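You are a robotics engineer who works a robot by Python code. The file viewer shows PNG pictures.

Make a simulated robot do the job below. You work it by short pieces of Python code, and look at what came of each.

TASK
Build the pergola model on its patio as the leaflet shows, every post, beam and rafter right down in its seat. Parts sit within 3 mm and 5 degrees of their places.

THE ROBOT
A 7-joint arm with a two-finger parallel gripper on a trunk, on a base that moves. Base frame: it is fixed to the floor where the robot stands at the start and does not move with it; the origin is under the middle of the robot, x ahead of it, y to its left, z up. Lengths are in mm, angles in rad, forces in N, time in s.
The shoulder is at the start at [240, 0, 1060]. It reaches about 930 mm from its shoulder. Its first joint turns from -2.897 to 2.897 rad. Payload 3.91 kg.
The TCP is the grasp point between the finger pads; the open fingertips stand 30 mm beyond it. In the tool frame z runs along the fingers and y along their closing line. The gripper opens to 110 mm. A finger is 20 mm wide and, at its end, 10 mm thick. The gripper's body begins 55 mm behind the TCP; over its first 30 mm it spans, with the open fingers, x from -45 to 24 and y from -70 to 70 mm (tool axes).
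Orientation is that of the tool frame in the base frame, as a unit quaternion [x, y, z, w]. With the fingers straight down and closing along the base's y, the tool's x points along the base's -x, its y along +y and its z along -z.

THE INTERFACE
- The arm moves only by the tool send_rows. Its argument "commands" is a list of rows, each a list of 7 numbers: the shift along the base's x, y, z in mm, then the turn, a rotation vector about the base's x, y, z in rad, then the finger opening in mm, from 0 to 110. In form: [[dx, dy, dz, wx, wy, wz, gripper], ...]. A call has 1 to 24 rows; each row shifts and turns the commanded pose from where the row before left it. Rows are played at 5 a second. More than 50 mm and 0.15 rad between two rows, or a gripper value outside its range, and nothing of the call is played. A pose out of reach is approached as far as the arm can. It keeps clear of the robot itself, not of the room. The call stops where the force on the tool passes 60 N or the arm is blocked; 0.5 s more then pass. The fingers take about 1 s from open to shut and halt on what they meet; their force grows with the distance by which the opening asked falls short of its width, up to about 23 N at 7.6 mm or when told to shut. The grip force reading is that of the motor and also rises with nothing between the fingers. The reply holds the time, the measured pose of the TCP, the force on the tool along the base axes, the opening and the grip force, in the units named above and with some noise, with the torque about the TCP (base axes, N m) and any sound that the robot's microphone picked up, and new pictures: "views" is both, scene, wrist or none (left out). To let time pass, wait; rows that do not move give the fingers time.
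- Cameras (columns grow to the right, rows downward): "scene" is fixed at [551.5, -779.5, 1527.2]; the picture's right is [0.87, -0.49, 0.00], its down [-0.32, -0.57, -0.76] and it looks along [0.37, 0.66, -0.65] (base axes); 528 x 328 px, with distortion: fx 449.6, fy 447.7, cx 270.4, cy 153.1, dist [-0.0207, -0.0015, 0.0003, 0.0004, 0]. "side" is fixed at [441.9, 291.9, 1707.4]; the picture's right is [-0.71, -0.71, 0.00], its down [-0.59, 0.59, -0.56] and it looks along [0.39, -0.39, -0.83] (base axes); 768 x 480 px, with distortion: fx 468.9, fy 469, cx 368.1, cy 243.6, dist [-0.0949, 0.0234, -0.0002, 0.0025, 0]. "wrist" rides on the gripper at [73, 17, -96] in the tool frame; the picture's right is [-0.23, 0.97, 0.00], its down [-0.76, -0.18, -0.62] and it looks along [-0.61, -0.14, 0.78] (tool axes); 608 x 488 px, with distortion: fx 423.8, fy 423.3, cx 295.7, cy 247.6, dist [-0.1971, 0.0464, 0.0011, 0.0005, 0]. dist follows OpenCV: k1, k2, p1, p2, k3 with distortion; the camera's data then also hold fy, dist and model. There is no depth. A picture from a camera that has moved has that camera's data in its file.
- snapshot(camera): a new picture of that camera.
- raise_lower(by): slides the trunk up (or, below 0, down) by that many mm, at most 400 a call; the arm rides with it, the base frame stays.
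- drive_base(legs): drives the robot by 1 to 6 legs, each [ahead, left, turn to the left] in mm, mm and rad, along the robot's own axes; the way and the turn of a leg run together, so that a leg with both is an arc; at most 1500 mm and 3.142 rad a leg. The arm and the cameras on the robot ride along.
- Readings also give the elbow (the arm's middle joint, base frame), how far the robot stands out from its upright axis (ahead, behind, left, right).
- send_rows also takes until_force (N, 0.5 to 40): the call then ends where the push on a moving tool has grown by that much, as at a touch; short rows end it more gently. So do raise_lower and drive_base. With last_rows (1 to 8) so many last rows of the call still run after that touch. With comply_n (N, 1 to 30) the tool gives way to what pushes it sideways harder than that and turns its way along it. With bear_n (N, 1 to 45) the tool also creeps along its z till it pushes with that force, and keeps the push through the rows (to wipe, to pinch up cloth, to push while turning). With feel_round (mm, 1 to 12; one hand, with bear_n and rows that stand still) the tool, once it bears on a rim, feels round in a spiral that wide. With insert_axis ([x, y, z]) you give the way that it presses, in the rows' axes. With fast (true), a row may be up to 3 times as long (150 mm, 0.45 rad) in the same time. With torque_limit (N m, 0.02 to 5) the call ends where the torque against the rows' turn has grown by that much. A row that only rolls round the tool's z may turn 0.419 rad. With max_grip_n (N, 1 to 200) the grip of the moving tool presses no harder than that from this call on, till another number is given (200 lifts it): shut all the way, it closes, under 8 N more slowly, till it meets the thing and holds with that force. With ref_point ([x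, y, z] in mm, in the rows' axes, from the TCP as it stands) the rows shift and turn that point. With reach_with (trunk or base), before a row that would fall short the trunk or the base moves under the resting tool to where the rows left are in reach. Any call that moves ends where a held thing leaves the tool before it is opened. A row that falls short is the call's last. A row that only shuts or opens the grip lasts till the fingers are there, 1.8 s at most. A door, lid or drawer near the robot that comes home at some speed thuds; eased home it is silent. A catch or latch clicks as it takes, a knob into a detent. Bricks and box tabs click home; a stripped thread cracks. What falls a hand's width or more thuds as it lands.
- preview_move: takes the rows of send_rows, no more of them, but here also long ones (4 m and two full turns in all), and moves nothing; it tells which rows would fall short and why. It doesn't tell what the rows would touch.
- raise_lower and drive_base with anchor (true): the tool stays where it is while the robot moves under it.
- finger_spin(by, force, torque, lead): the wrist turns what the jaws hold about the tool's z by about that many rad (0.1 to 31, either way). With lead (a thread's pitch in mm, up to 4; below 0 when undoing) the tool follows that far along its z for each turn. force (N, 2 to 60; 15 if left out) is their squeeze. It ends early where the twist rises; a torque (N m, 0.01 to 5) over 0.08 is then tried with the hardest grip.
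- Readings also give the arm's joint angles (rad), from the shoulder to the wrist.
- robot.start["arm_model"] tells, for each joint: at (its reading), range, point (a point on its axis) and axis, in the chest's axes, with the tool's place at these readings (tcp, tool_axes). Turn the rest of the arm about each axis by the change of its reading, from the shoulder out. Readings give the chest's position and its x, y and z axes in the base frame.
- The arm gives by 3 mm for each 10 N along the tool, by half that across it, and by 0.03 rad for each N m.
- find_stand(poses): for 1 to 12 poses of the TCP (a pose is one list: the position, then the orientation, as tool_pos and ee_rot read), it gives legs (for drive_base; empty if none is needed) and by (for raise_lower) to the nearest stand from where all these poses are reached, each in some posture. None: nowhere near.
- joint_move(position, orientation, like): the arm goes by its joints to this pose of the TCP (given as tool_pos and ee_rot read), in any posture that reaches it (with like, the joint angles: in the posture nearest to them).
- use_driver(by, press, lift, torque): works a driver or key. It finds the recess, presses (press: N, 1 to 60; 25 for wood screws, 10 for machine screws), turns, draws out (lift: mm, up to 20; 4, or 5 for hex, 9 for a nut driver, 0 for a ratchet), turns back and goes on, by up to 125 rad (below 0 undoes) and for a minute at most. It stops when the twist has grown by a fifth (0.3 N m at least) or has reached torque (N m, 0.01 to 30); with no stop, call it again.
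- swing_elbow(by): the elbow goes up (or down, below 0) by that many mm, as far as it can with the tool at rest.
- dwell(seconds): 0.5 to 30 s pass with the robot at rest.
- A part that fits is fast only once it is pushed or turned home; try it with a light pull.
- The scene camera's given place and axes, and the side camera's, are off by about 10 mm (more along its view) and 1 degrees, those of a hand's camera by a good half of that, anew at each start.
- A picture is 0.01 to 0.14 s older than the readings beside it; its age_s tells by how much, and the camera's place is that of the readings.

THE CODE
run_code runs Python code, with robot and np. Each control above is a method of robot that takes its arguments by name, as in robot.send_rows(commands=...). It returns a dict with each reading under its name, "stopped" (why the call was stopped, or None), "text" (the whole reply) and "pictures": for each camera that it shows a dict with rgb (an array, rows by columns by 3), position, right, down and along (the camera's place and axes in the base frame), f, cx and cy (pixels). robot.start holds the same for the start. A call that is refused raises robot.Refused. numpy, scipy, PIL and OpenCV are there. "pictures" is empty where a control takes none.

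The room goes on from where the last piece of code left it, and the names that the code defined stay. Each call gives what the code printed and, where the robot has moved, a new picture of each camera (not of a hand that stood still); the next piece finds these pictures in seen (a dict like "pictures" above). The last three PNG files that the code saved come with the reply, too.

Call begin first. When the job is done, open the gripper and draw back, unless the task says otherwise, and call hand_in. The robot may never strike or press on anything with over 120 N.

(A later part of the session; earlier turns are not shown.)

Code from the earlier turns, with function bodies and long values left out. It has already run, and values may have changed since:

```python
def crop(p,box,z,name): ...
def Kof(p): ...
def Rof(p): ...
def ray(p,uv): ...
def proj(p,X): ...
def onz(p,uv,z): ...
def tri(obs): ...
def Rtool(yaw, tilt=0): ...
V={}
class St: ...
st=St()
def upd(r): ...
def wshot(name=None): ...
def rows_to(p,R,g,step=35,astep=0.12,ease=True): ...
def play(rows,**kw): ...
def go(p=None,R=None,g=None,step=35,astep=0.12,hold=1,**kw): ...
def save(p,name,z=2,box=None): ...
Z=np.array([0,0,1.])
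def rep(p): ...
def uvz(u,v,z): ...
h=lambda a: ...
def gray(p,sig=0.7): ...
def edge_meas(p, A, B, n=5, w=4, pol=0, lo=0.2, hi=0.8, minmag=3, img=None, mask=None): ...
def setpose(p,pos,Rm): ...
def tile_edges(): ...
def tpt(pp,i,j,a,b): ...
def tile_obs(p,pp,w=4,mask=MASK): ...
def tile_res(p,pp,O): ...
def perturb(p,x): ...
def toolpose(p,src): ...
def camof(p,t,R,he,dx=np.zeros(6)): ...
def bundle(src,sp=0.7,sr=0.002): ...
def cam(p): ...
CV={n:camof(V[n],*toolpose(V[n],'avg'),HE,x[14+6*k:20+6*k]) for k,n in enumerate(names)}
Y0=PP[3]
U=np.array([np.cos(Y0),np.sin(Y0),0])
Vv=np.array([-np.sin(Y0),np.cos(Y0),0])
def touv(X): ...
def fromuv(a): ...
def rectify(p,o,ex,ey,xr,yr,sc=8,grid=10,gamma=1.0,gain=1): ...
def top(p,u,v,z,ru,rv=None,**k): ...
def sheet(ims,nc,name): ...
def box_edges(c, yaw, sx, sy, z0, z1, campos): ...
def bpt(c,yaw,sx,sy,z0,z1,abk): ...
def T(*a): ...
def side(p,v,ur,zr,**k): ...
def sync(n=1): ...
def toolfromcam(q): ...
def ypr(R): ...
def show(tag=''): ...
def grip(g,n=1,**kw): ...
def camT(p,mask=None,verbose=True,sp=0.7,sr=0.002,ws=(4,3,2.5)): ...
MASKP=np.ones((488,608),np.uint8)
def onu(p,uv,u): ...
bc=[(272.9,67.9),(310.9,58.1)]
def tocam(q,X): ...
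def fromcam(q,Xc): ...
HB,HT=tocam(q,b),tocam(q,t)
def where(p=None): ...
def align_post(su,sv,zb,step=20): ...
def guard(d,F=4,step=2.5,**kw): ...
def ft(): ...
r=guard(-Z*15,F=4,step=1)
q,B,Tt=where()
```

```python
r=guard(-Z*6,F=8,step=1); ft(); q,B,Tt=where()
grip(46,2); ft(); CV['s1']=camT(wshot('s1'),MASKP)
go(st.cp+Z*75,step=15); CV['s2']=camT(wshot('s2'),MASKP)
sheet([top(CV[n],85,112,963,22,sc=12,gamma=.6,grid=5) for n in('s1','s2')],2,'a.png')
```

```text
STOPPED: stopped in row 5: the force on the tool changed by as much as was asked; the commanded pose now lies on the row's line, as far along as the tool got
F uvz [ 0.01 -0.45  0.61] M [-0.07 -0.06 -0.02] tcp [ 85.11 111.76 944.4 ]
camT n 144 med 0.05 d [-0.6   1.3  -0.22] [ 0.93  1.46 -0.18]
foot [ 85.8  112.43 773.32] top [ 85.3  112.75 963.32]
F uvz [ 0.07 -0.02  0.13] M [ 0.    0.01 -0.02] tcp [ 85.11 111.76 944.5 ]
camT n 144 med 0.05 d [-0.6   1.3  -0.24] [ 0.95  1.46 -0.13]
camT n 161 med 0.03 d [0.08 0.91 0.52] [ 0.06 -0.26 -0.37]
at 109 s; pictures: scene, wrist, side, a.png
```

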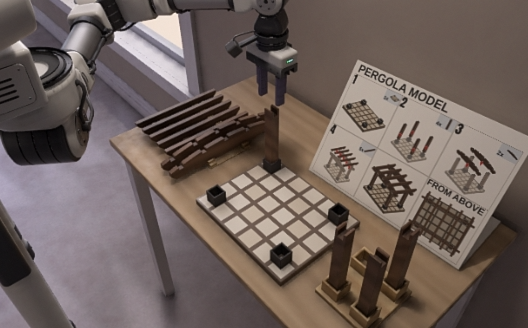

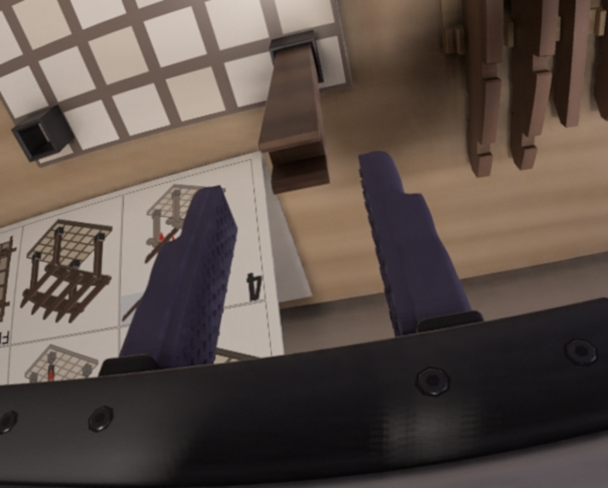

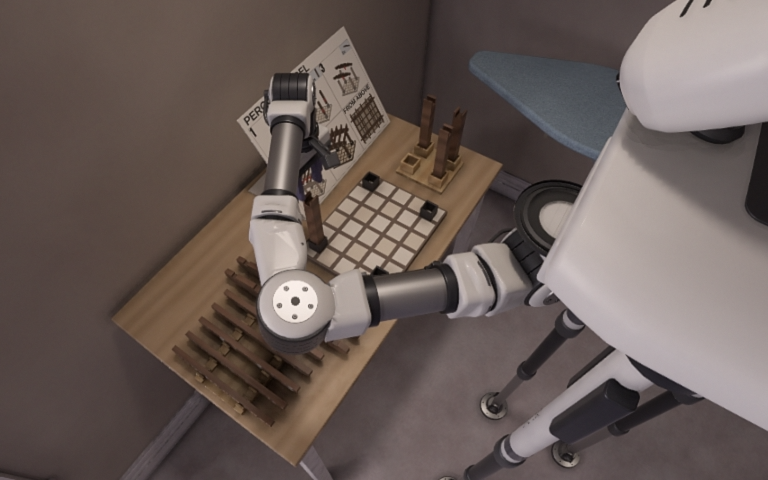

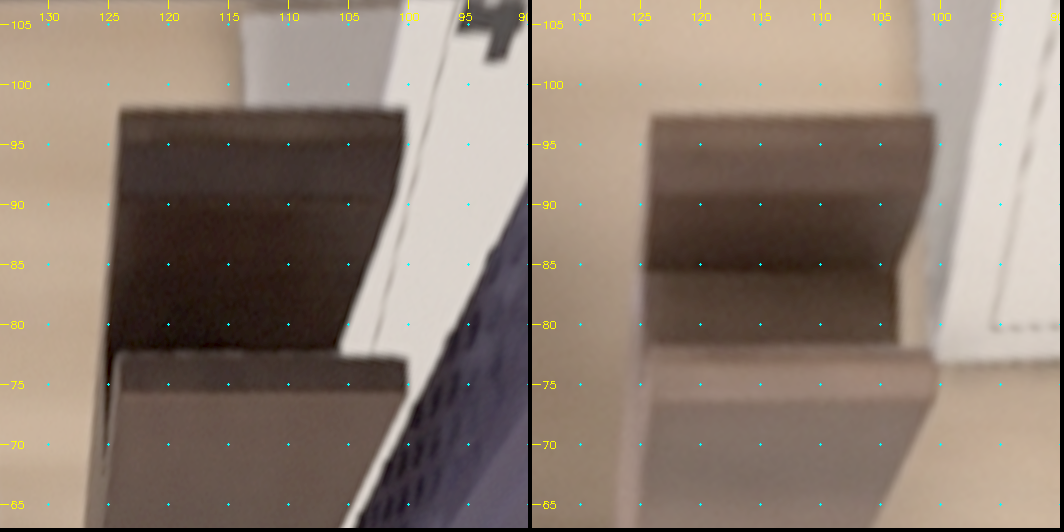

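```python
HB0=tocam(CV['g1'],np.mean([onz(CV['g1'],uv,770) for uv in bc],0)+U*12); HT0=HT.copy()
def pick_post(u,v,tag):
    go(np.r_[st.cp[:2],1030]); go(uvz(u,v,1030),Rtool(Y0),g=46); sync()
    go(uvz(u,v,1000),Rtool(Y0),step=20,hold=2); p=sync(); CV[tag+'a']=cam(p)
    go(uvz(u,v,975),Rtool(Y0),step=20); sync()
    go(uvz(u,v,936),Rtool(Y0),step=10,until_force=5); show('at post')
    r=grip(0,3); V[tag+'g']=show('gripped'); assert 22<r['finger_gap']<26
    go(st.cp+Z*35,step=5,until_force=8); go(st.cp+Z*55,step=20); ft()
def post_in_hand(tag,p):
    # p: a picture with the post lifted; geometry in the world of the grip picture
    global HB,HT
    g=cam(V[tag+'g']); q=setpose(p,g['position'],Rof(g).T); q.pop('g',None)
    B=fromcam(g,HB0); Tt=fromcam(g,HT0); dz=955-Tt[2]; B=B+Z*dz; Tt=Tt+Z*dz
    du=0
    for w in(5,3):
        a=B-U*(12-du)-Vv*12; b=B-U*(12-du)+Vv*12
        m=edge_meas(q,a,b,n=7,w=w,minmag=1.5); us=[(onz(q,e[1],B[2])-B)@U+12 for e in m]; du=np.median(us)
    print('du',np.round(us,2),'mag',np.round([e[3] for e in m]))
    B=B+U*du; Tt=Tt+U*((B-Tt)@U)
    HB,HT=tocam(g,B),tocam(g,Tt); print('at grip: foot',touv(B),'top',touv(Tt))
pick_post(35,-301.6,'FR')
go(uvz(60,-200,1025),Rtool(Y0+np.pi/4)); go(uvz(60,-100,1020),Rtool(Y0+np.pi/2),hold=2); p=wshot('h'); post_in_hand('FR',p)
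align_post(85,-112,840); align_post(85,-112,820); q,B,Tt=where()
sheet([top(CV['FRa'],35,-301.6,954.5,22,sc=10,gamma=.6,grid=5),top(q,85,-112,810,25,sc=12,gamma=.6,grid=5)],2,'a.png'); save(p,'0.png')
```

```text
at post meas [  34.97 -303.02  934.88] [0.0009, -0.0015, -0.0035] cmd [  35.  -301.6  936. ] F [-0.3, -0.5, 0.2] None gap 45.6
gripped meas [  34.84 -303.07  934.82] [0.0008, -0.0003, -0.0035] cmd [  35.  -301.6  936. ] F [0.5, 0.1, 0.3] [0.02, -0.16, 0.15] gap 23.4
F uvz [ 0.33  0.2  -0.66] M [-0.01 -0.01  0.02] tcp [  35.43 -302.   1025.4 ]
du [-1.44 -1.36 -1.07 -1.03 -1.01 -0.98 -1.  ] mag [ 8.  2.  4. 15. 17. 22. 29.]
at grip: foot [  34.68 -303.04  770.  ] top [  34.68 -303.63  955.  ]
camT n 240 med 0.05 d [-0.31  0.5  -0.13] [ 1.14 -0.04 -1.89]
foot [ 59.91 -99.26 853.78] top [  60.34  -99.51 1038.78]
camT n 276 med 0.05 d [0.38 0.41 0.05] [ 1.45 -0.72  0.5 ]
foot [  84.47 -112.91  840.43] top [  85.03 -113.22 1025.43]
camT n 277 med 0.05 d [ 0.43  0.42 -0.45] [ 0.77 -0.98  0.32]
foot [  85.25 -111.71  820.67] top [  85.69 -111.98 1005.67]
at 132 s; pictures: scene, wrist, side, a.png, 0.png
```

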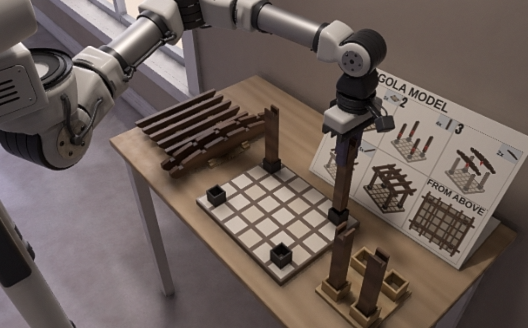

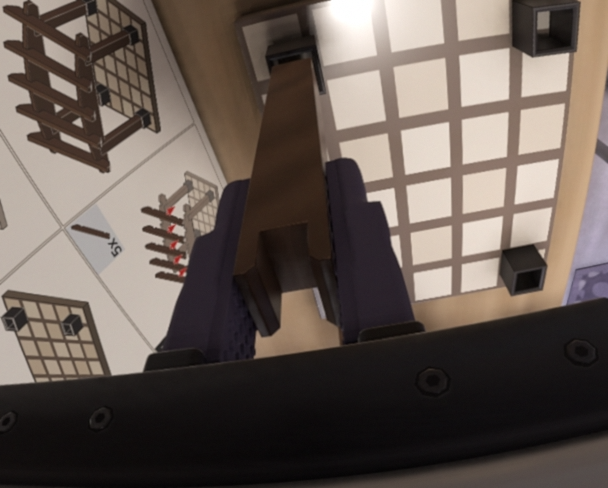

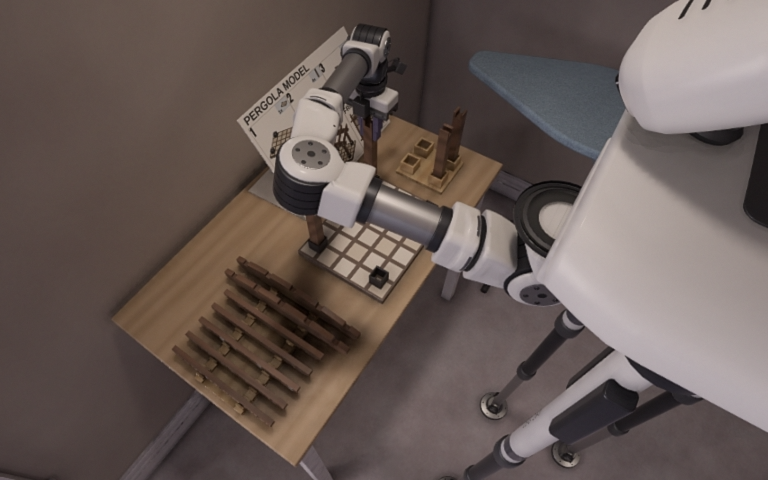

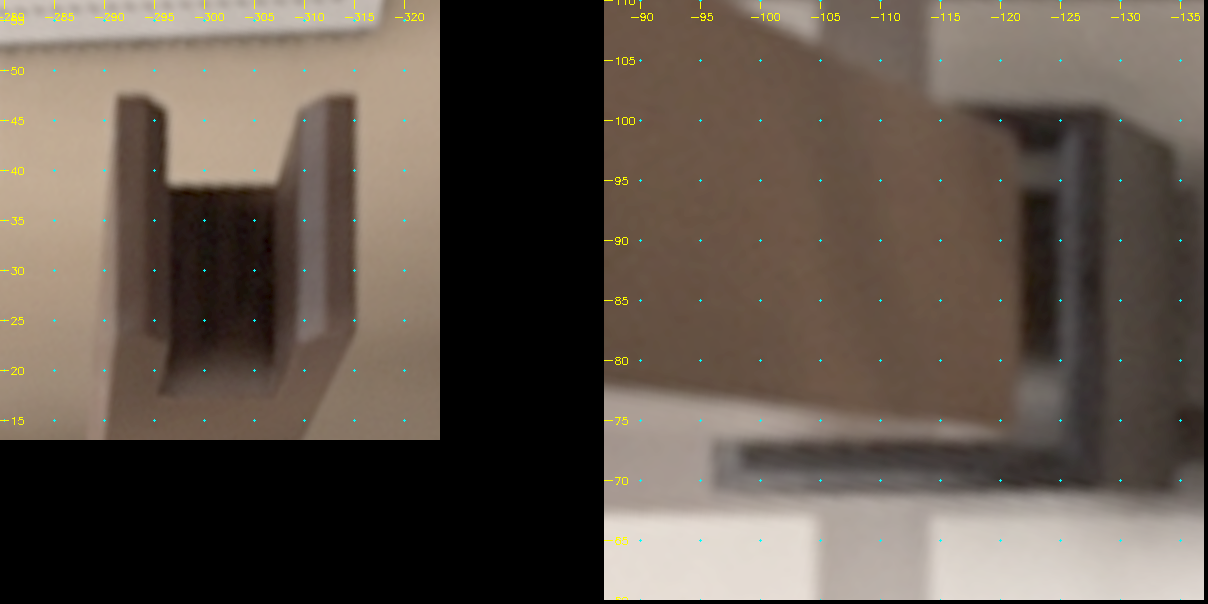

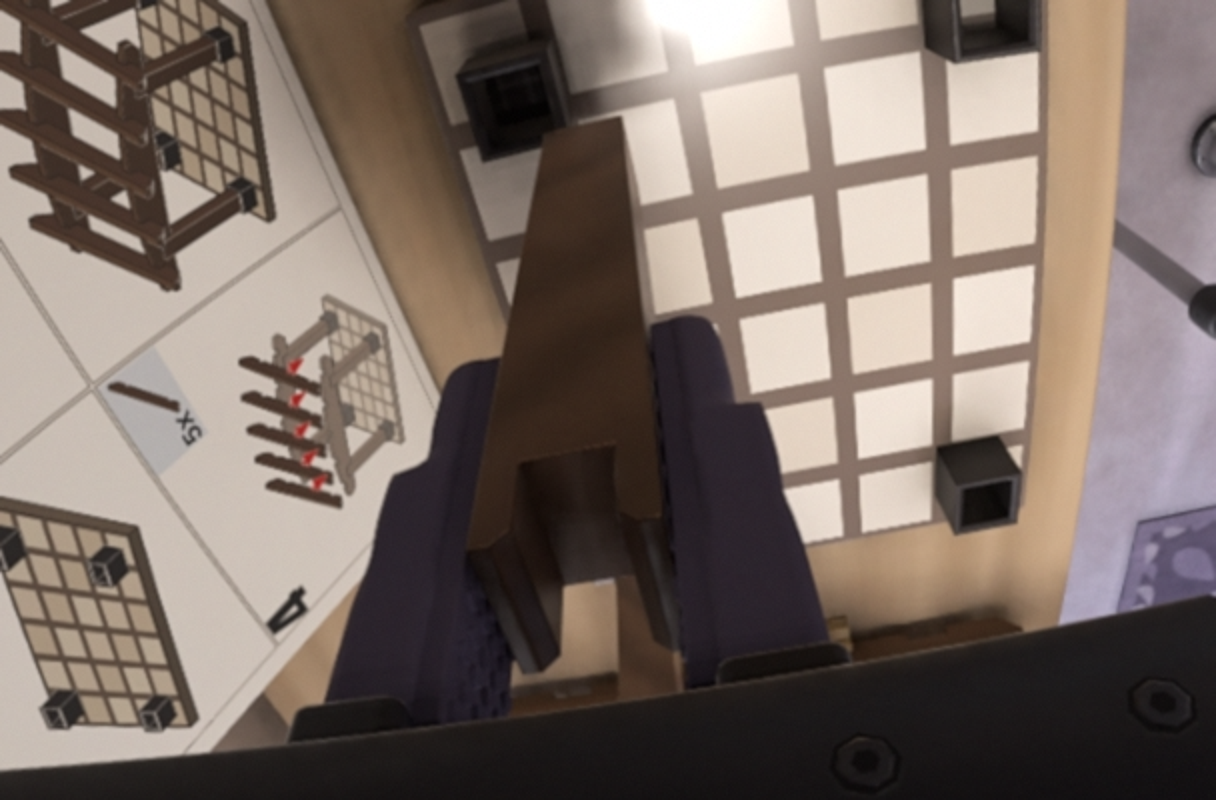

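```python
def seat_post(su,sv):
    for i in range(3):
        q,B,Tt=where()
        if np.hypot(B[0]-su,B[1]-sv)<0.4 and B[2]<816: break
        go(st.cp+uvz(su,sv,814)-fromuv(B),step=4,hold=2)
    r=guard(-Z*12,step=1.5); F=ft(); q,B,Tt=where()
    if r['stopped']: return False
    go(st.cp+np.clip(su-Tt[0],-1,1)*U*.7+np.clip(sv-Tt[1],-1,1)*Vv*.7)
    r=guard(-Z*(B[2]-774),step=1.5); F=ft(); q,B,Tt=where()
    if B[2]>780: return False
    r=guard(-Z*6,F=7,step=1); F=ft(); q,B,Tt=where()
    return bool(r['stopped'])
def release_post(su,sv,tag):
    grip(46,2); CV[tag+'1']=camT(wshot(),MASKP); go(st.cp+Z*80,step=15); CV[tag+'2']=camT(wshot(),MASKP)
    sheet([top(CV[tag+n],su,sv,963,22,sc=12,gamma=.6,grid=5) for n in '12'],2,'a.png')
ok=seat_post(85,-112); print(ok)
if ok: release_post(85,-112,'sFR')
```

```text
camT n 278 med 0.05 d [ 0.44  0.43 -0.44] [ 0.73 -0.98  0.34]
foot [  85.25 -111.71  820.68] top [  85.7  -111.98 1005.68]
camT n 276 med 0.05 d [ 0.49  1.34 -0.52] [ 1.47 -0.3   0.25]
foot [  84.77 -111.45  812.44] top [  85.21 -111.82  997.44]
camT n 275 med 0.05 d [-0.72  0.79 -0.75] [ 0.57 -0.04  0.33]
foot [  84.77 -111.49  814.31] top [  85.35 -111.79  999.31]
STOPPED: stopped in row 8: the force on the tool changed by as much as was asked; the commanded pose now lies on the row's line, as far along as the tool got
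F uvz [-0.13  0.12 -0.94] M [0.03 0.03 0.01] tcp [  85.11 -112.28  971.9 ]
camT n 276 med 0.05 d [-0.02 -0.1  -0.64] [ 1.58 -1.73  0.08]
foot [  85.36 -112.13  806.88] top [  85.43 -112.45  991.88]
False
at 137 s; pictures: scene, wrist, side
```

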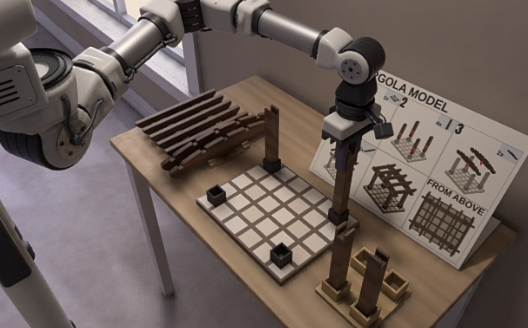

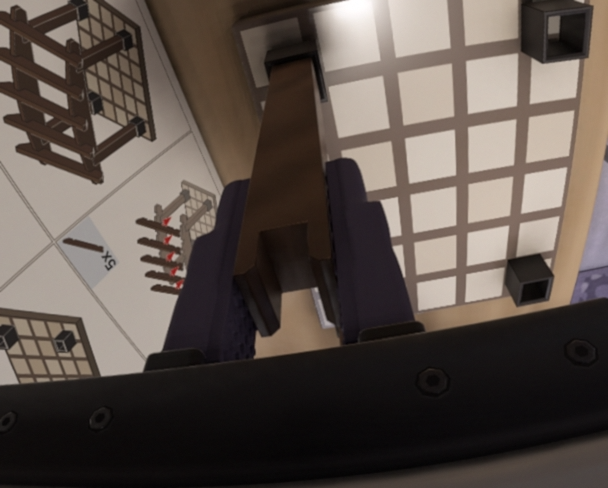

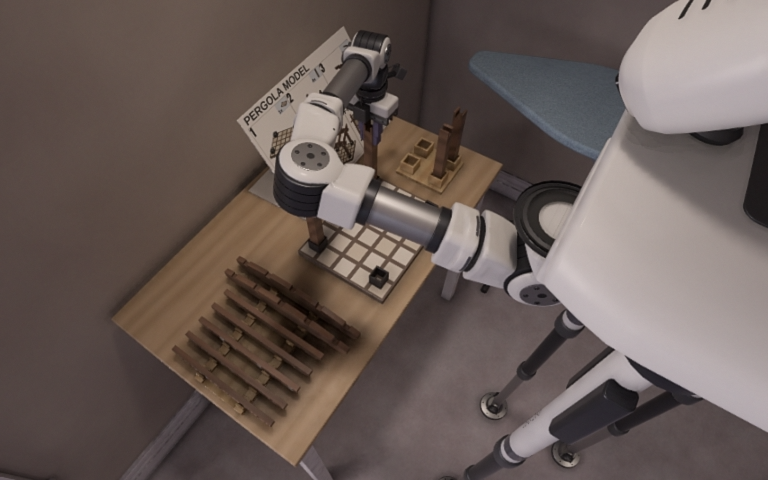

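```python
q,B,Tt=where(); a=top(q,85,-112,807,25,sc=12,gamma=.6,grid=5); print(ypr(toolfromcam(q)[1]))
r=guard(-Z*6,F=6,step=1); print(r['force'],r['wrist_torque']); F=ft(); q,B,Tt=where()
sheet([a,top(q,85,-112,807,25,sc=12,gamma=.6,grid=5)],2,'a.png')
```

```text
camT n 276 med 0.05 d [ 0.   -0.08 -0.62] [ 1.53 -1.69  0.13]
foot [  85.37 -112.13  806.89] top [  85.46 -112.45  991.9 ]
[0.0, -0.0031, 1.5721]
[-2.4, 0.8, 0.3] [0.17, 0.21, -0.07]
F uvz [-1.35  1.54  0.17] M [ 0.25  0.21 -0.04] tcp [  86.43 -113.36  966.8 ]
camT n 276 med 0.05 d [-0.73  0.28  0.04] [-0.56 -0.11 -0.2 ]
foot [  85.37 -112.15  801.4 ] top [  86.03 -113.01  986.4 ]
at 139 s; pictures: scene, wrist, side, a.png
```

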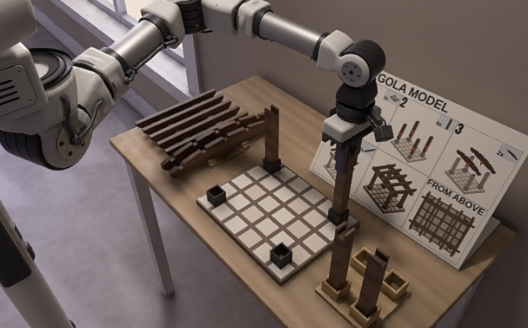

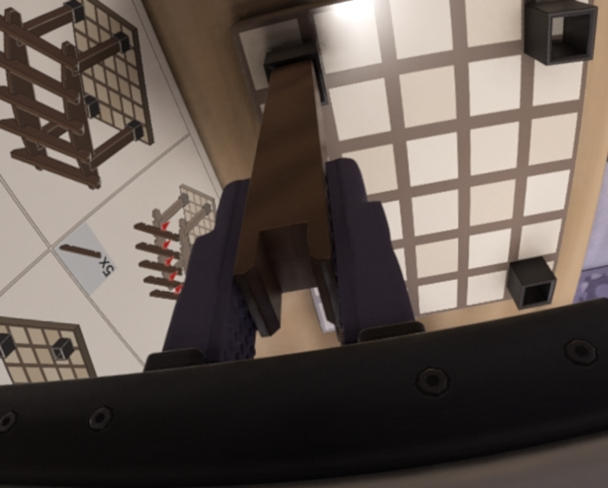

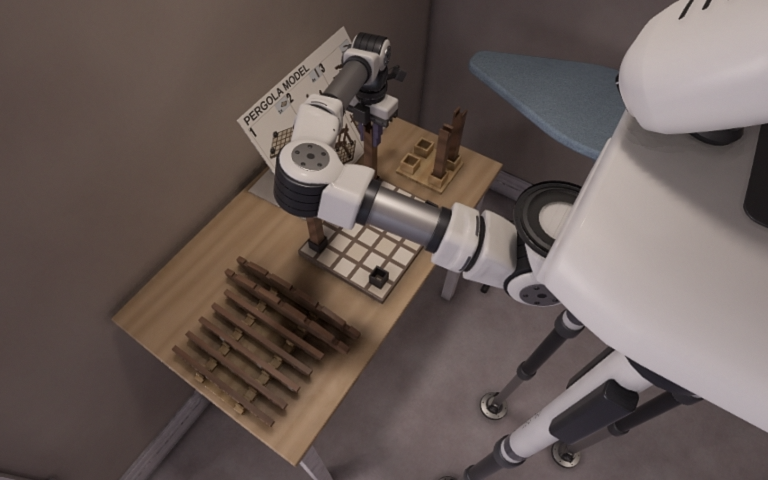

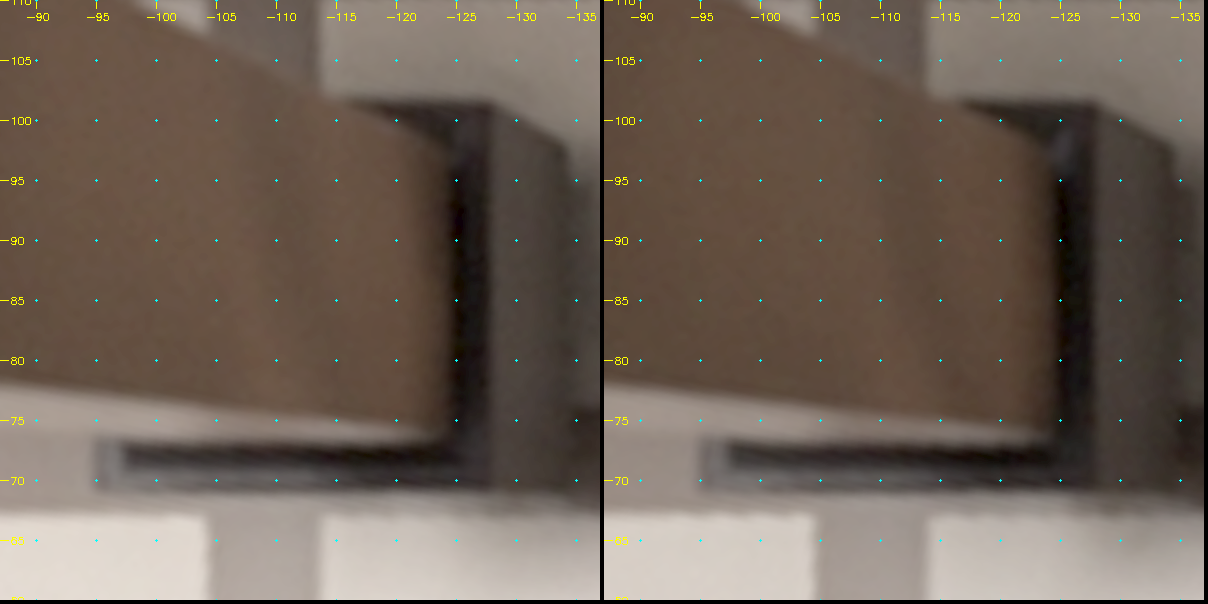

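```python
def relieve(k=0.7,thr=0.6):
    F=ft()
    if np.hypot(F[0],F[1])>thr: go(st.cp+(U*np.clip(F[0]*k,-1.5,1.5)+Vv*np.clip(F[1]*k,-1.5,1.5)))
    return F
def sink_post():
    nstop=0
    for i in range(8):
        relieve(); q,B,Tt=where()
        if B[2]<779.5: break
        r=guard(-Z*min(12,B[2]-776.5),F=6,step=1.5)
        if r['stopped']: nstop+=1
        if nstop>2: return False
    r=guard(-Z*6,F=7,step=1); relieve(); q,B,Tt=where()
    return bool(r['stopped']) and B[2]<779.5
ok=sink_post(); print(ok)
if ok: release_post(85,-112,'sFR')
```

```text
F uvz [-1.18  1.41  0.3 ] M [ 0.18  0.21 -0.04] tcp [  86.43 -113.36  966.7 ]
camT n 276 med 0.05 d [ 0.11 -1.15 -0.26] [ 2.22  1.41 -0.94]
foot [  85.39 -112.17  800.56] top [  85.07 -112.23  985.56]
F uvz [-0.06  0.67 -0.94] M [ 0.11 -0.03 -0.01] tcp [  83.64 -113.52  954.5 ]
camT n 267 med 0.05 d [ 0.57  0.62 -1.05] [ 0.8  -0.91 -0.43]
foot [  84.95 -112.2   788.12] top [  84.12 -112.51  973.12]
F uvz [0.28 0.26 2.72] M [ 0.05 -0.04  0.02] tcp [  83.39 -111.73  943.4 ]
camT n 261 med 0.06 d [ 0.54  0.35 -0.53] [ 0.24 -0.35 -0.57]
foot [  85.08 -112.22  777.86] top [  84.32 -111.98  962.86]
STOPPED: stopped in row 6: the force on the tool changed by as much as was asked; the commanded pose now lies on the row's line, as far along as the tool got
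F uvz [0.03 0.01 0.39] M [ 0.04 -0.08  0.02] tcp [  83.29 -111.71  943.4 ]
camT n 261 med 0.06 d [ 0.54  0.35 -0.5 ] [ 0.26 -0.34 -0.52]
foot [  84.97 -112.22  777.9 ] top [  84.18 -111.99  962.9 ]
True
camT n 227 med 0.05 d [ 0.44  0.74 -0.15] [ 0.63  0.43 -0.13]
camT n 245 med 0.05 d [ 0.27  0.11 -0.36] [ 1.25 -0.11 -0.44]
at 152 s; pictures: scene, wrist, side, a.png
```

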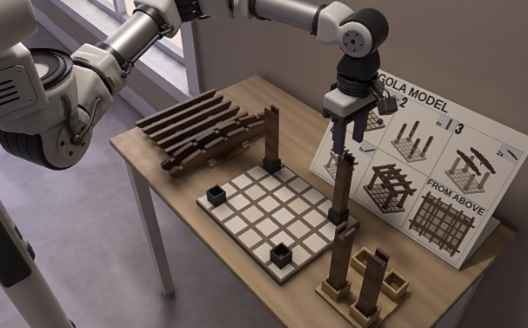

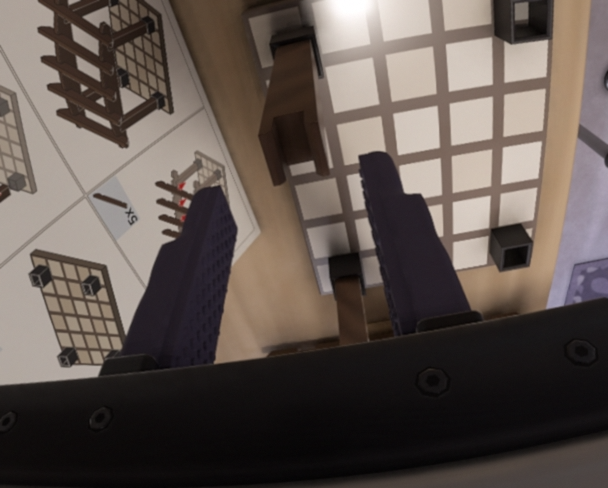

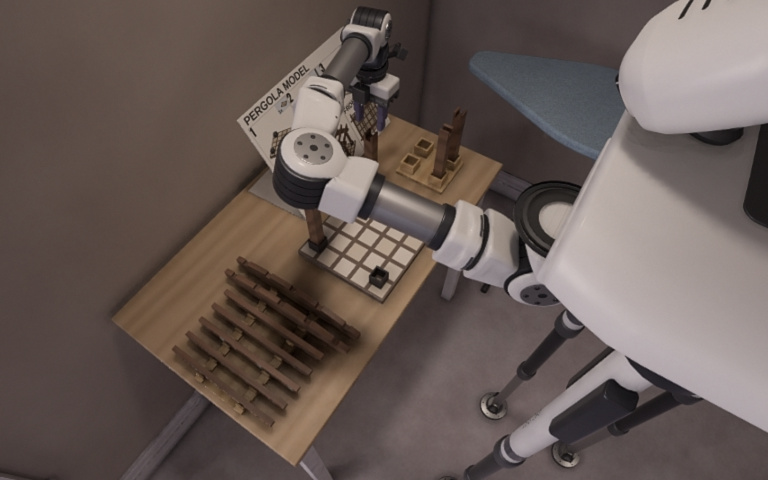

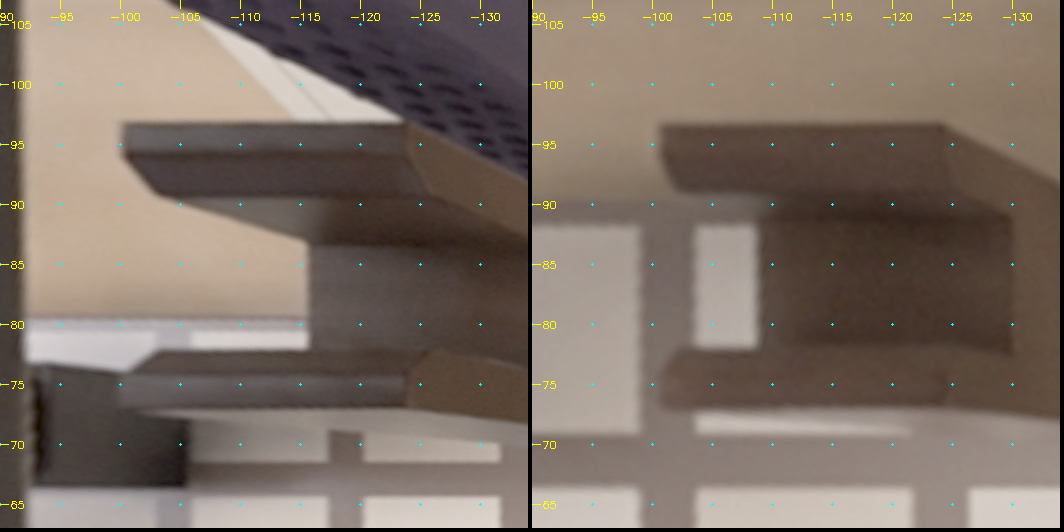

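```python
def seat_post(su,sv):
    for i in range(4):
        q,B,Tt=where()
        if np.hypot(B[0]-su,B[1]-sv)<0.4 and B[2]<816: break
        go(st.cp+uvz(su,sv,814)-fromuv(B),step=4,hold=2)
    r=guard(-Z*11,F=6,step=1.2)
    return sink_post()
go(uvz(0,-170,1040),Rtool(Y0+np.pi/4))
pick_post(-49.3,-229.6,'NL')
go(uvz(-50,-100,1025),Rtool(Y0+np.pi/4)); go(uvz(-50,30,1020),Rtool(Y0+np.pi/2),hold=2); p=wshot('h'); post_in_hand('NL',p)
align_post(-85,112,840); align_post(-85,112,820); q,B,Tt=where()
sheet([top(CV['NLa'],-49.3,-229.6,954.5,22,sc=10,gamma=.6,grid=5),top(q,-85,112,810,25,sc=12,gamma=.6,grid=5)],2,'a.png'); save(p,'0.png')
```

```text
at post meas [ -48.79 -230.12  935.07] [0.0031, 0.0034, 0.0042] cmd [ -49.3 -229.6  936. ] F [0.3, 0.2, -0.1] None gap 45.7
gripped meas [ -48.67 -230.05  934.98] [0.0029, 0.0023, 0.0041] cmd [ -49.3 -229.6  936. ] F [-0.2, -0.1, 0.1] [-0.01, -0.07, -0.07] gap 23.9
F uvz [ 0.05  0.19 -0.57] M [ 0.01 -0.    0.01] tcp [ -48.73 -229.79 1026.3 ]
du [-0.1  -0.15 -0.19 -0.24 -0.26 -0.28 -0.26] mag [24. 24. 24. 23. 22. 21. 21.]
at grip: foot [ -48.47 -229.67  770.  ] top [ -48.47 -230.65  955.  ]
camT n 187 med 0.04 d [-0.83 -0.1   0.34] [-0.42  0.74  1.32]
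foot [-50.24  29.9  855.1 ] top [ -49.49   30.37 1040.1 ]
camT n 128 med 0.04 d [-0.79 -0.04 -0.23] [-0.33  1.39  0.54]
foot [-86.27 111.63 839.5 ] top [ -85.34  112.12 1024.5 ]
camT n 126 med 0.03 d [-0.79 -0.08  0.33] [0.1  1.17 0.54]
foot [-85.16 112.57 820.89] top [ -85.33  111.89 1005.89]
at 176 s; pictures: scene, wrist, side, a.png, 0.png
```

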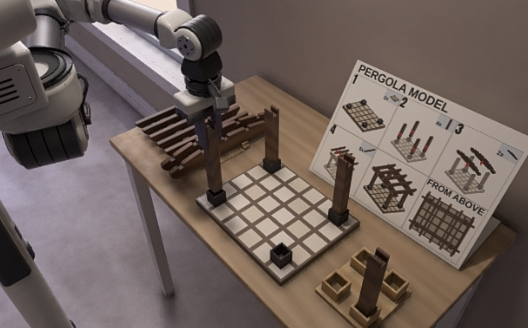

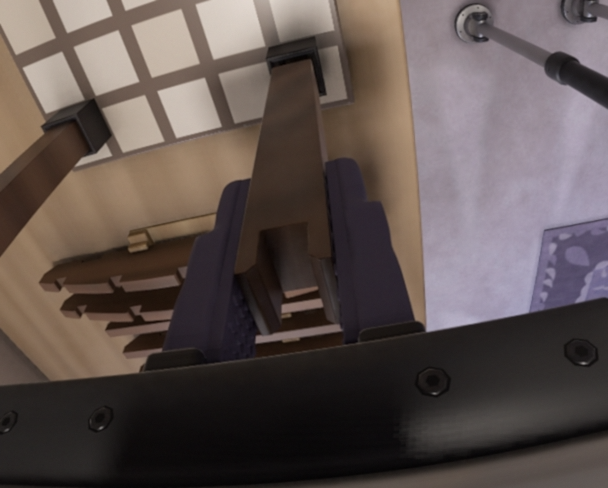

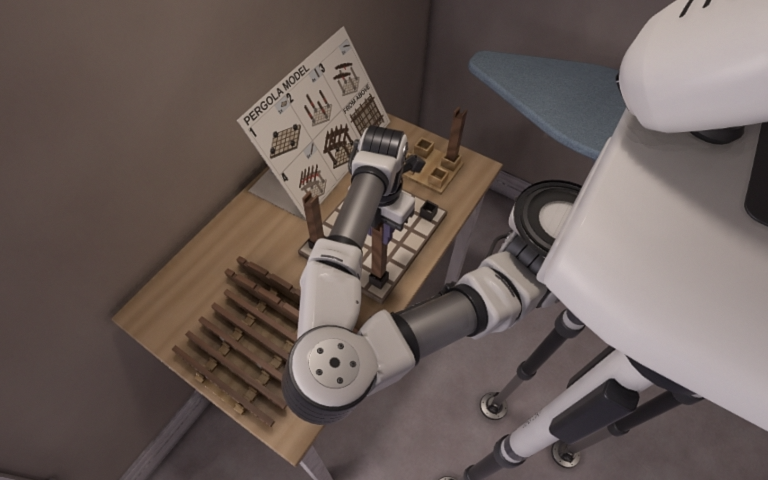

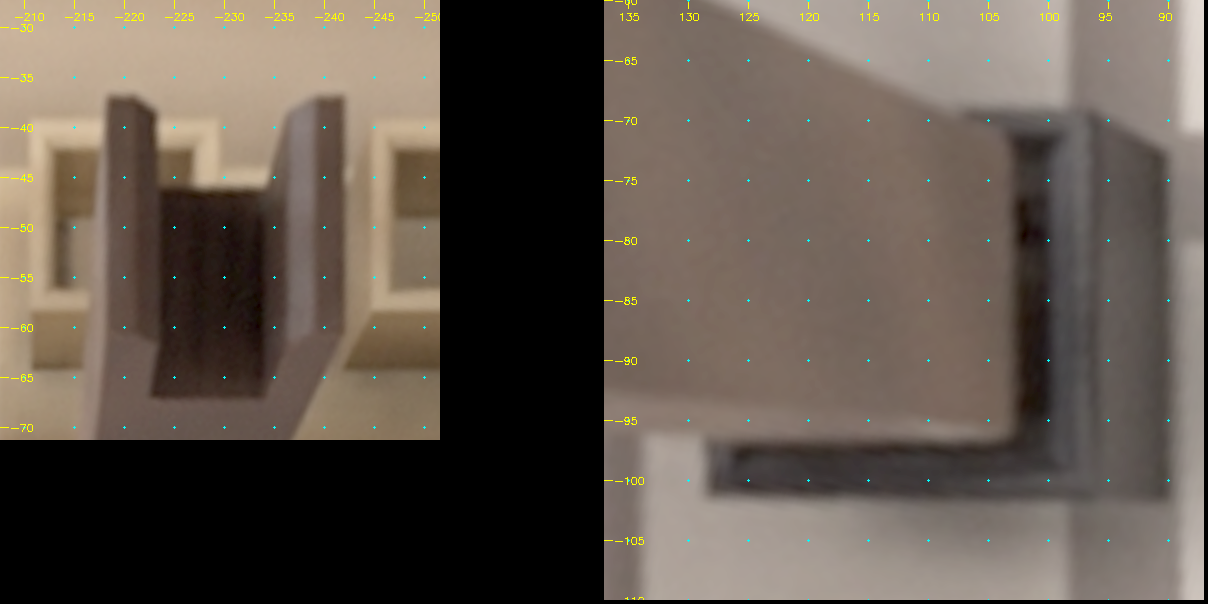

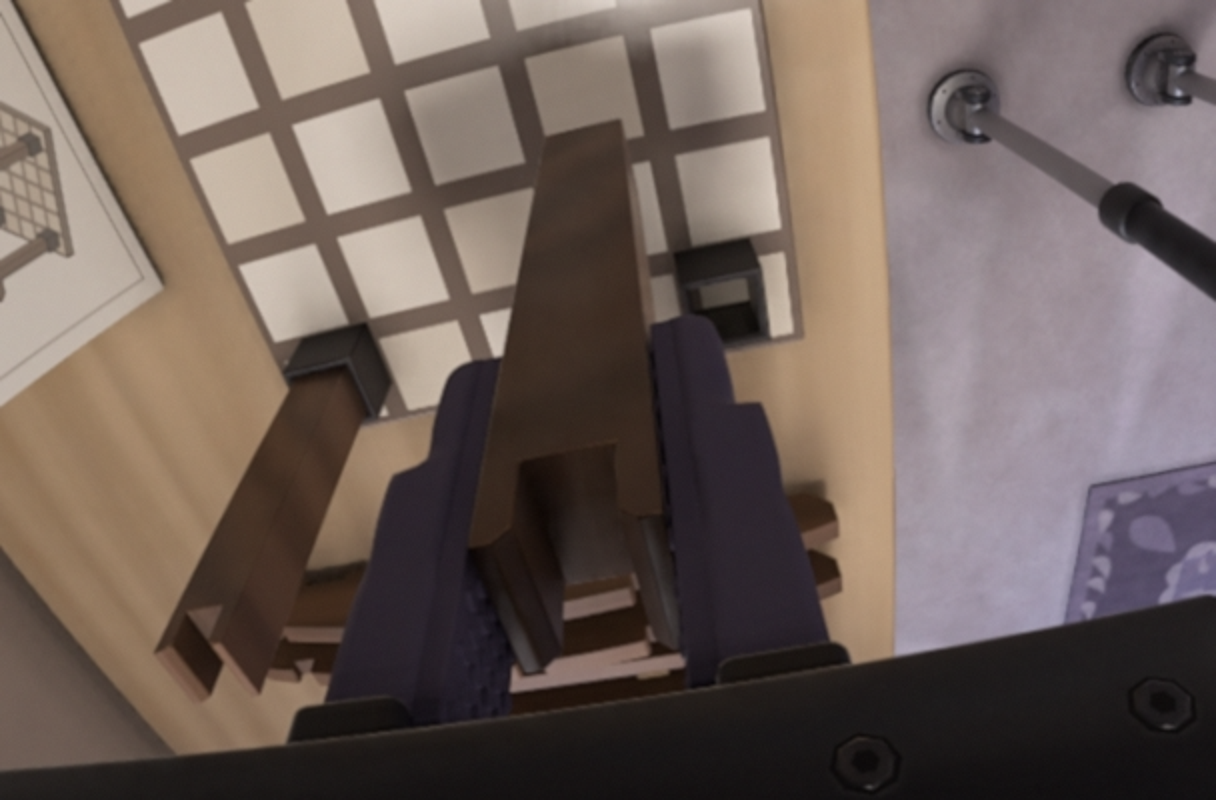

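```python
ok=seat_post(-85,112); print(ok)
if ok:
    release_post(-85,112,'sNL')
    go(uvz(-60,0,1040),Rtool(Y0+np.pi/4)); go(uvz(-50,-150,1040),Rtool(Y0))
    pick_post(-49.3,-301.6,'NR')
    go(uvz(-50,-80,1020),Rtool(Y0),hold=2); p=wshot('h'); post_in_hand('NR',p)
    align_post(-85,-112,840); align_post(-85,-112,820); q,B,Tt=where()
    sheet([top(CV['NRa'],-49.3,-301.6,954.5,22,sc=10,gamma=.6,grid=5),top(q,-85,-112,810,25,sc=12,gamma=.6,grid=5)],2,'b.png')
```

```text
camT n 126 med 0.03 d [-0.78 -0.08  0.35] [0.07 1.22 0.6 ]
foot [-85.16 112.57 820.9 ] top [ -85.32  111.89 1005.9 ]
camT n 127 med 0.03 d [-0.92  0.44 -0.27] [-0.1   1.33  2.21]
foot [-84.54 111.57 814.3 ] top [-84.71 110.62 999.3 ]
camT n 127 med 0.04 d [-0.9   0.41 -0.31] [-0.19  1.4   2.2 ]
foot [-84.54 111.58 814.3 ] top [-84.69 110.63 999.3 ]
camT n 126 med 0.03 d [-1.14  0.45  0.14] [0.41 1.17 0.54]
foot [-84.69 113.04 813.07] top [-84.76 112.18 998.07]
F uvz [ 0.04 -0.06 -0.82] M [-0.01 -0.05 -0.01] tcp [-84.37 112.15 969.  ]
camT n 127 med 0.03 d [-1.29 -0.46  0.19] [-0.48  1.81  1.73]
foot [-85.85 112.51 803.74] top [-86.11 111.85 988.74]
F uvz [ 0.05  0.12 -0.71] M [0.01 0.01 0.04] tcp [-83.74 111.72 957.1 ]
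camT n 130 med 0.04 d [-1.21 -0.49  0.42] [-0.95  0.84  1.38]
foot [-85.78 112.31 791.41] top [-85.94 111.56 976.41]
F uvz [ 0.88  0.36 -0.15] M [ 0.1  -0.13 -0.01] tcp [-85.47 110.74 944.4 ]
camT n 129 med 0.04 d [-0.6   0.05 -0.21] [ 0.01  2.2  -0.6 ]
foot [-85.4  112.21 779.57] top [-85.61 111.47 964.57]
STOPPED: stopped in row 4: the force on the tool changed by as much as was asked; the commanded pose now lies on the row's line, as far along as the tool got
F uvz [-0.53  0.46  0.4 ] M [ 0.    0.05 -0.01] tcp [-84.12 110.88 943.  ]
camT n 129 med 0.04 d [-1.6   0.26  0.88] [-0.18  1.03  0.05]
foot [-85.35 112.07 778.79] top [-85.96 111.59 963.79]
STOPPED: stopped in row 4: the force on the tool changed by as much as was asked; the commanded pose now lies on the row's line, as far along as the tool got
F uvz [0.1  0.08 0.45] M [-0.04  0.05 -0.01] tcp [-84.31 110.92 943.  ]
camT n 129 med 0.05 d [-1.6   0.26  0.9 ] [-0.32  0.68  0.11]
foot [-85.36 112.05 778.84] top [-86.13 111.66 963.84]
True
camT n 129 med 0.05 d [-1.62  0.25  0.91] [-0.29  0.63  0.14]
camT n 124 med 0.03 d [-0.89 -0.11  0.6 ] [-0.44  1.21 -0.05]
at post meas [ -48.68 -302.12  935.1 ] [0.0016, 0.0021, -0.0064] cmd [ -49.3 -301.6  936. ] F [0.6, -0.1, -0.3] None gap 45.9
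gripped meas [ -48.96 -302.13  934.95] [-0.0034, -0.0051, -0.0058] cmd [ -49.3 -301.6  936. ] F [0.5, 1.5, -0.6] [-0.13, 0.03, 0.03] gap 23.8
F uvz [-0.16  0.11 -0.71] M [-0.02  0.05 -0.01] tcp [ -49.6  -300.72 1025.  ]
du [-1.59 -1.63 -1.63 -1.61 -1.58 -1.56 -1.56] mag [16. 23. 22. 22. 20. 20. 21.]
at grip: foot [ -48.88 -302.8   770.  ] top [ -48.88 -302.61  955.  ]
camT n 259 med 0.04 d [ 0.24  0.34 -0.04] [-0.97 -0.61 -0.8 ]
foot [-50.07 -79.64 852.91] top [ -49.33  -79.6  1037.91]
camT n 297 med 0.04 d [ 0.87  0.55 -0.28] [-0.76 -0.43 -0.52]
foot [ -84.49 -111.96  840.5 ] top [ -84.05 -112.13 1025.5 ]
camT n 286 med 0.04 d [ 1.22  0.04 -0.37] [-2.86 -0.86 -0.68]
foot [ -85.07 -113.23  819.61] top [ -85.81 -112.33 1004.6 ]
at 221 s; pictures: scene, wrist, side, a.png, b.png
```

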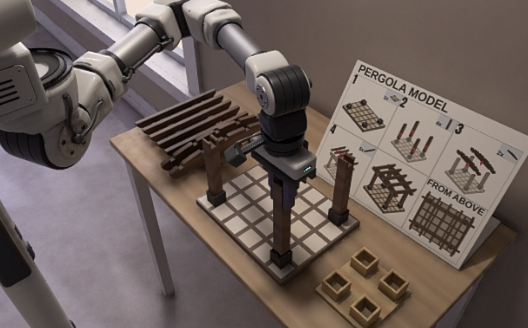

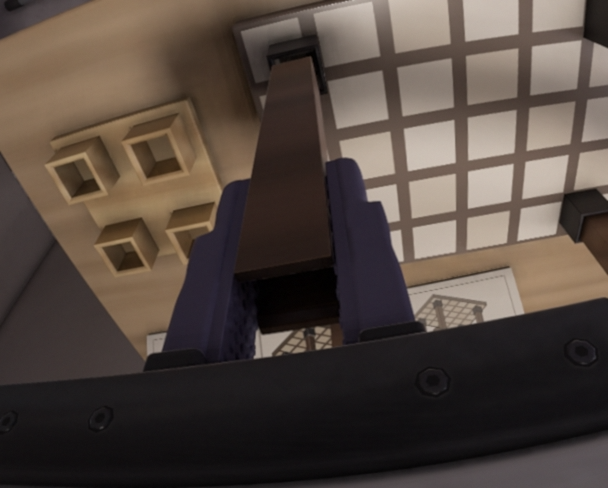

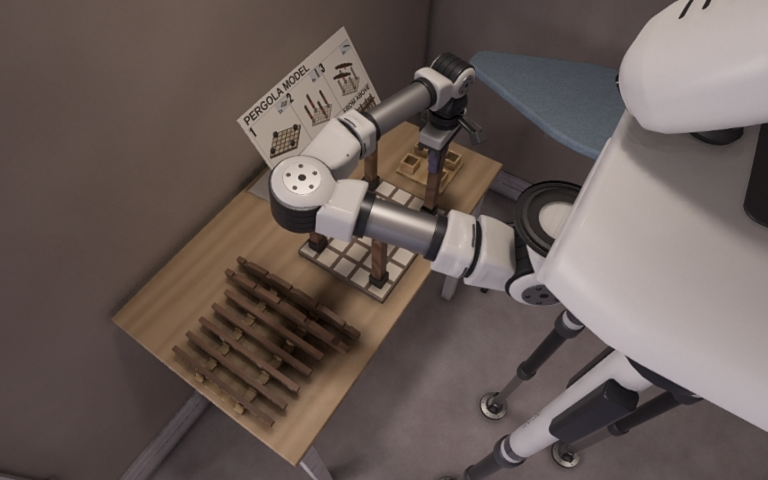

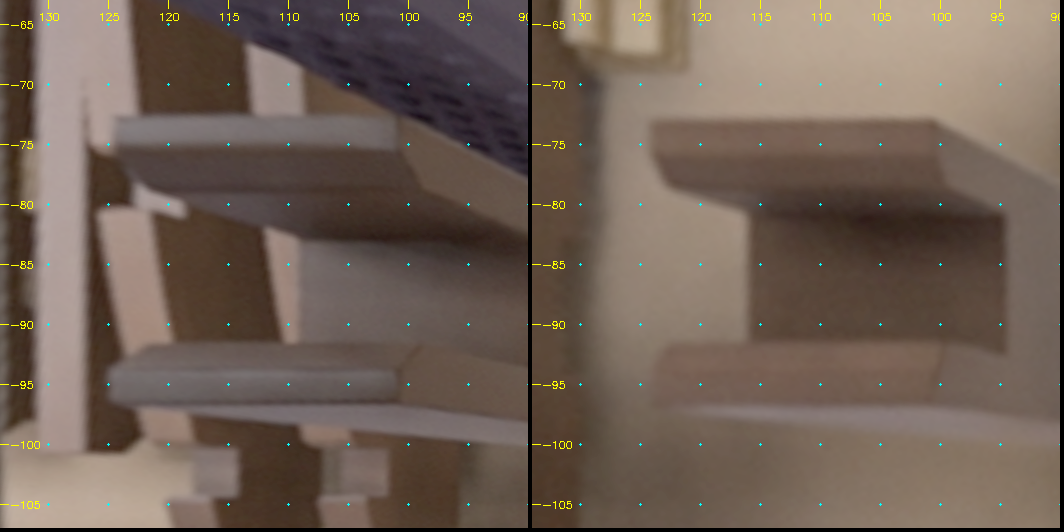

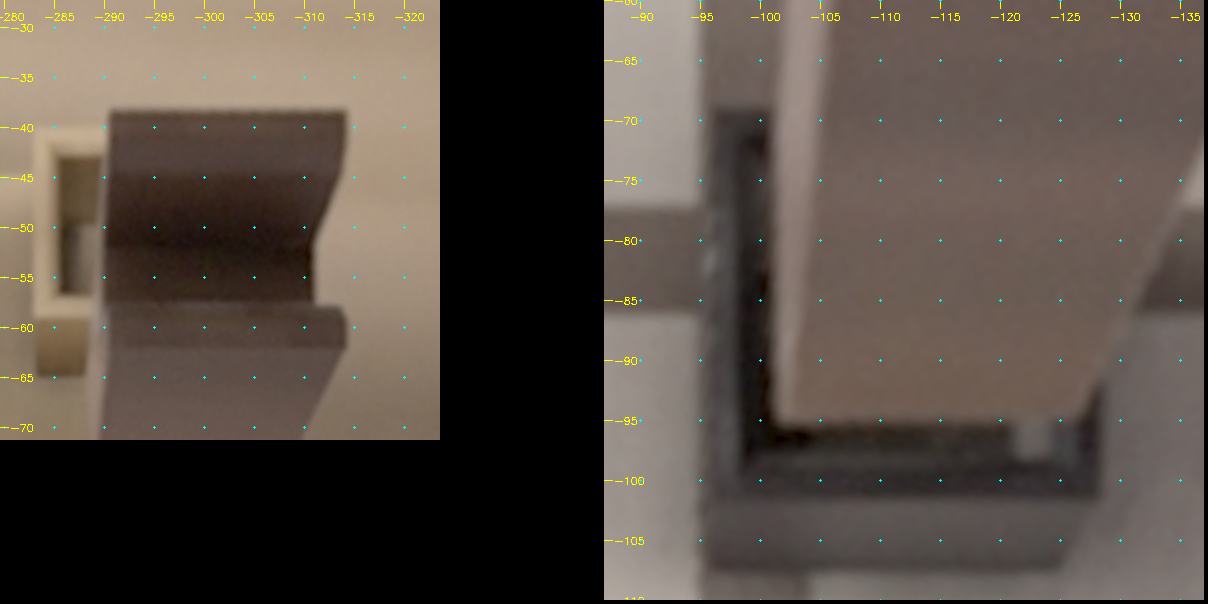

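```python
ok=seat_post(-85,-112); print(ok)
if ok:
    release_post(-85,-112,'sNR')
    go(uvz(-60,-100,1050),Rtool(Y0)); go(uvz(46,249.3,1050),Rtool(Y0),g=34); sync(); go(uvz(46,249.3,960),Rtool(Y0),hold=2); CV['b0']=camT(sync(),MASKP)
    go(uvz(46,249.3,880),Rtool(Y0),step=20,hold=2); CV['b1']=camT(sync(),MASKP); show()
    sheet([top(CV[n],46,260,821,70,40,sc=7,gamma=.6,grid=10) for n in('b0','b1')],2,'b.png')
```

```text
camT n 286 med 0.04 d [ 1.22  0.03 -0.37] [-2.85 -0.88 -0.66]
foot [ -85.07 -113.23  819.6 ] top [ -85.81 -112.33 1004.59]
camT n 287 med 0.04 d [ 0.19  0.74 -1.03] [-1.86 -0.52 -0.57]
foot [ -85.53 -112.5   814.8 ] top [ -86.19 -111.63  999.8 ]
camT n 287 med 0.04 d [ 0.35  0.22 -0.24] [-1.87 -0.54 -0.15]
foot [ -84.9  -111.73  813.45] top [ -85.57 -110.86  998.44]
F uvz [-0.3  -0.42 -0.52] M [-0.01  0.01 -0.02] tcp [ -85.52 -111.04  966.9 ]
camT n 281 med 0.04 d [0.51 0.82 0.12] [-1.6  -0.84 -0.44]
foot [ -84.72 -112.01  802.41] top [ -85.18 -110.88  987.4 ]
F uvz [ 0.25  0.02 -0.67] M [-0.02  0.01  0.01] tcp [ -85.6  -110.93  955.6 ]
camT n 272 med 0.05 d [ 0.57  0.35 -0.23] [ 0.33 -0.22 -0.61]
foot [ -84.75 -112.01  790.29] top [ -85.39 -111.03  975.29]
F uvz [-0.5  -0.02 -0.77] M [-0.04  0.06 -0.02] tcp [ -84.46 -109.83  943.9 ]
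camT n 263 med 0.05 d [ 0.07 -0.28  0.33] [-0.7  -1.13 -1.27]
foot [ -84.61 -112.06  778.64] top [ -85.   -110.88  963.64]
STOPPED: stopped in row 4: the force on the tool changed by as much as was asked; the commanded pose now lies on the row's line, as far along as the tool got
F uvz [-0.12 -0.19  0.37] M [ 0.01  0.02 -0.03] tcp [ -84.72 -110.08  943.8 ]
camT n 263 med 0.05 d [ 0.39 -0.53 -0.58] [-1.96 -0.47  0.27]
foot [ -84.65 -112.01  778.64] top [ -85.28 -111.1   963.63]
True
camT n 241 med 0.04 d [0.95 0.12 0.13] [-1.09  0.59 -1.72]
camT n 284 med 0.04 d [ 0.65 -0.42 -0.09] [-1.27 -1.69 -0.72]
camT n 119 med 0.03 d [-0.72  1.46  0.29] [ 0.87 -0.24 -0.94]
camT n 56 med 0.08 d [-1.3   1.92  0.29] [ 0.51  0.35 -0.34]
 meas [ 45.79 249.11 879.48] [0.0003, -0.0007, 0.0034] cmd [ 45.79 249.11 879.48] F [-1.1, 0.7, -0.4] [0.52, -0.07, -0.12] gap 33.6
at 245 s; pictures: scene, wrist, side, a.png, b.png
```

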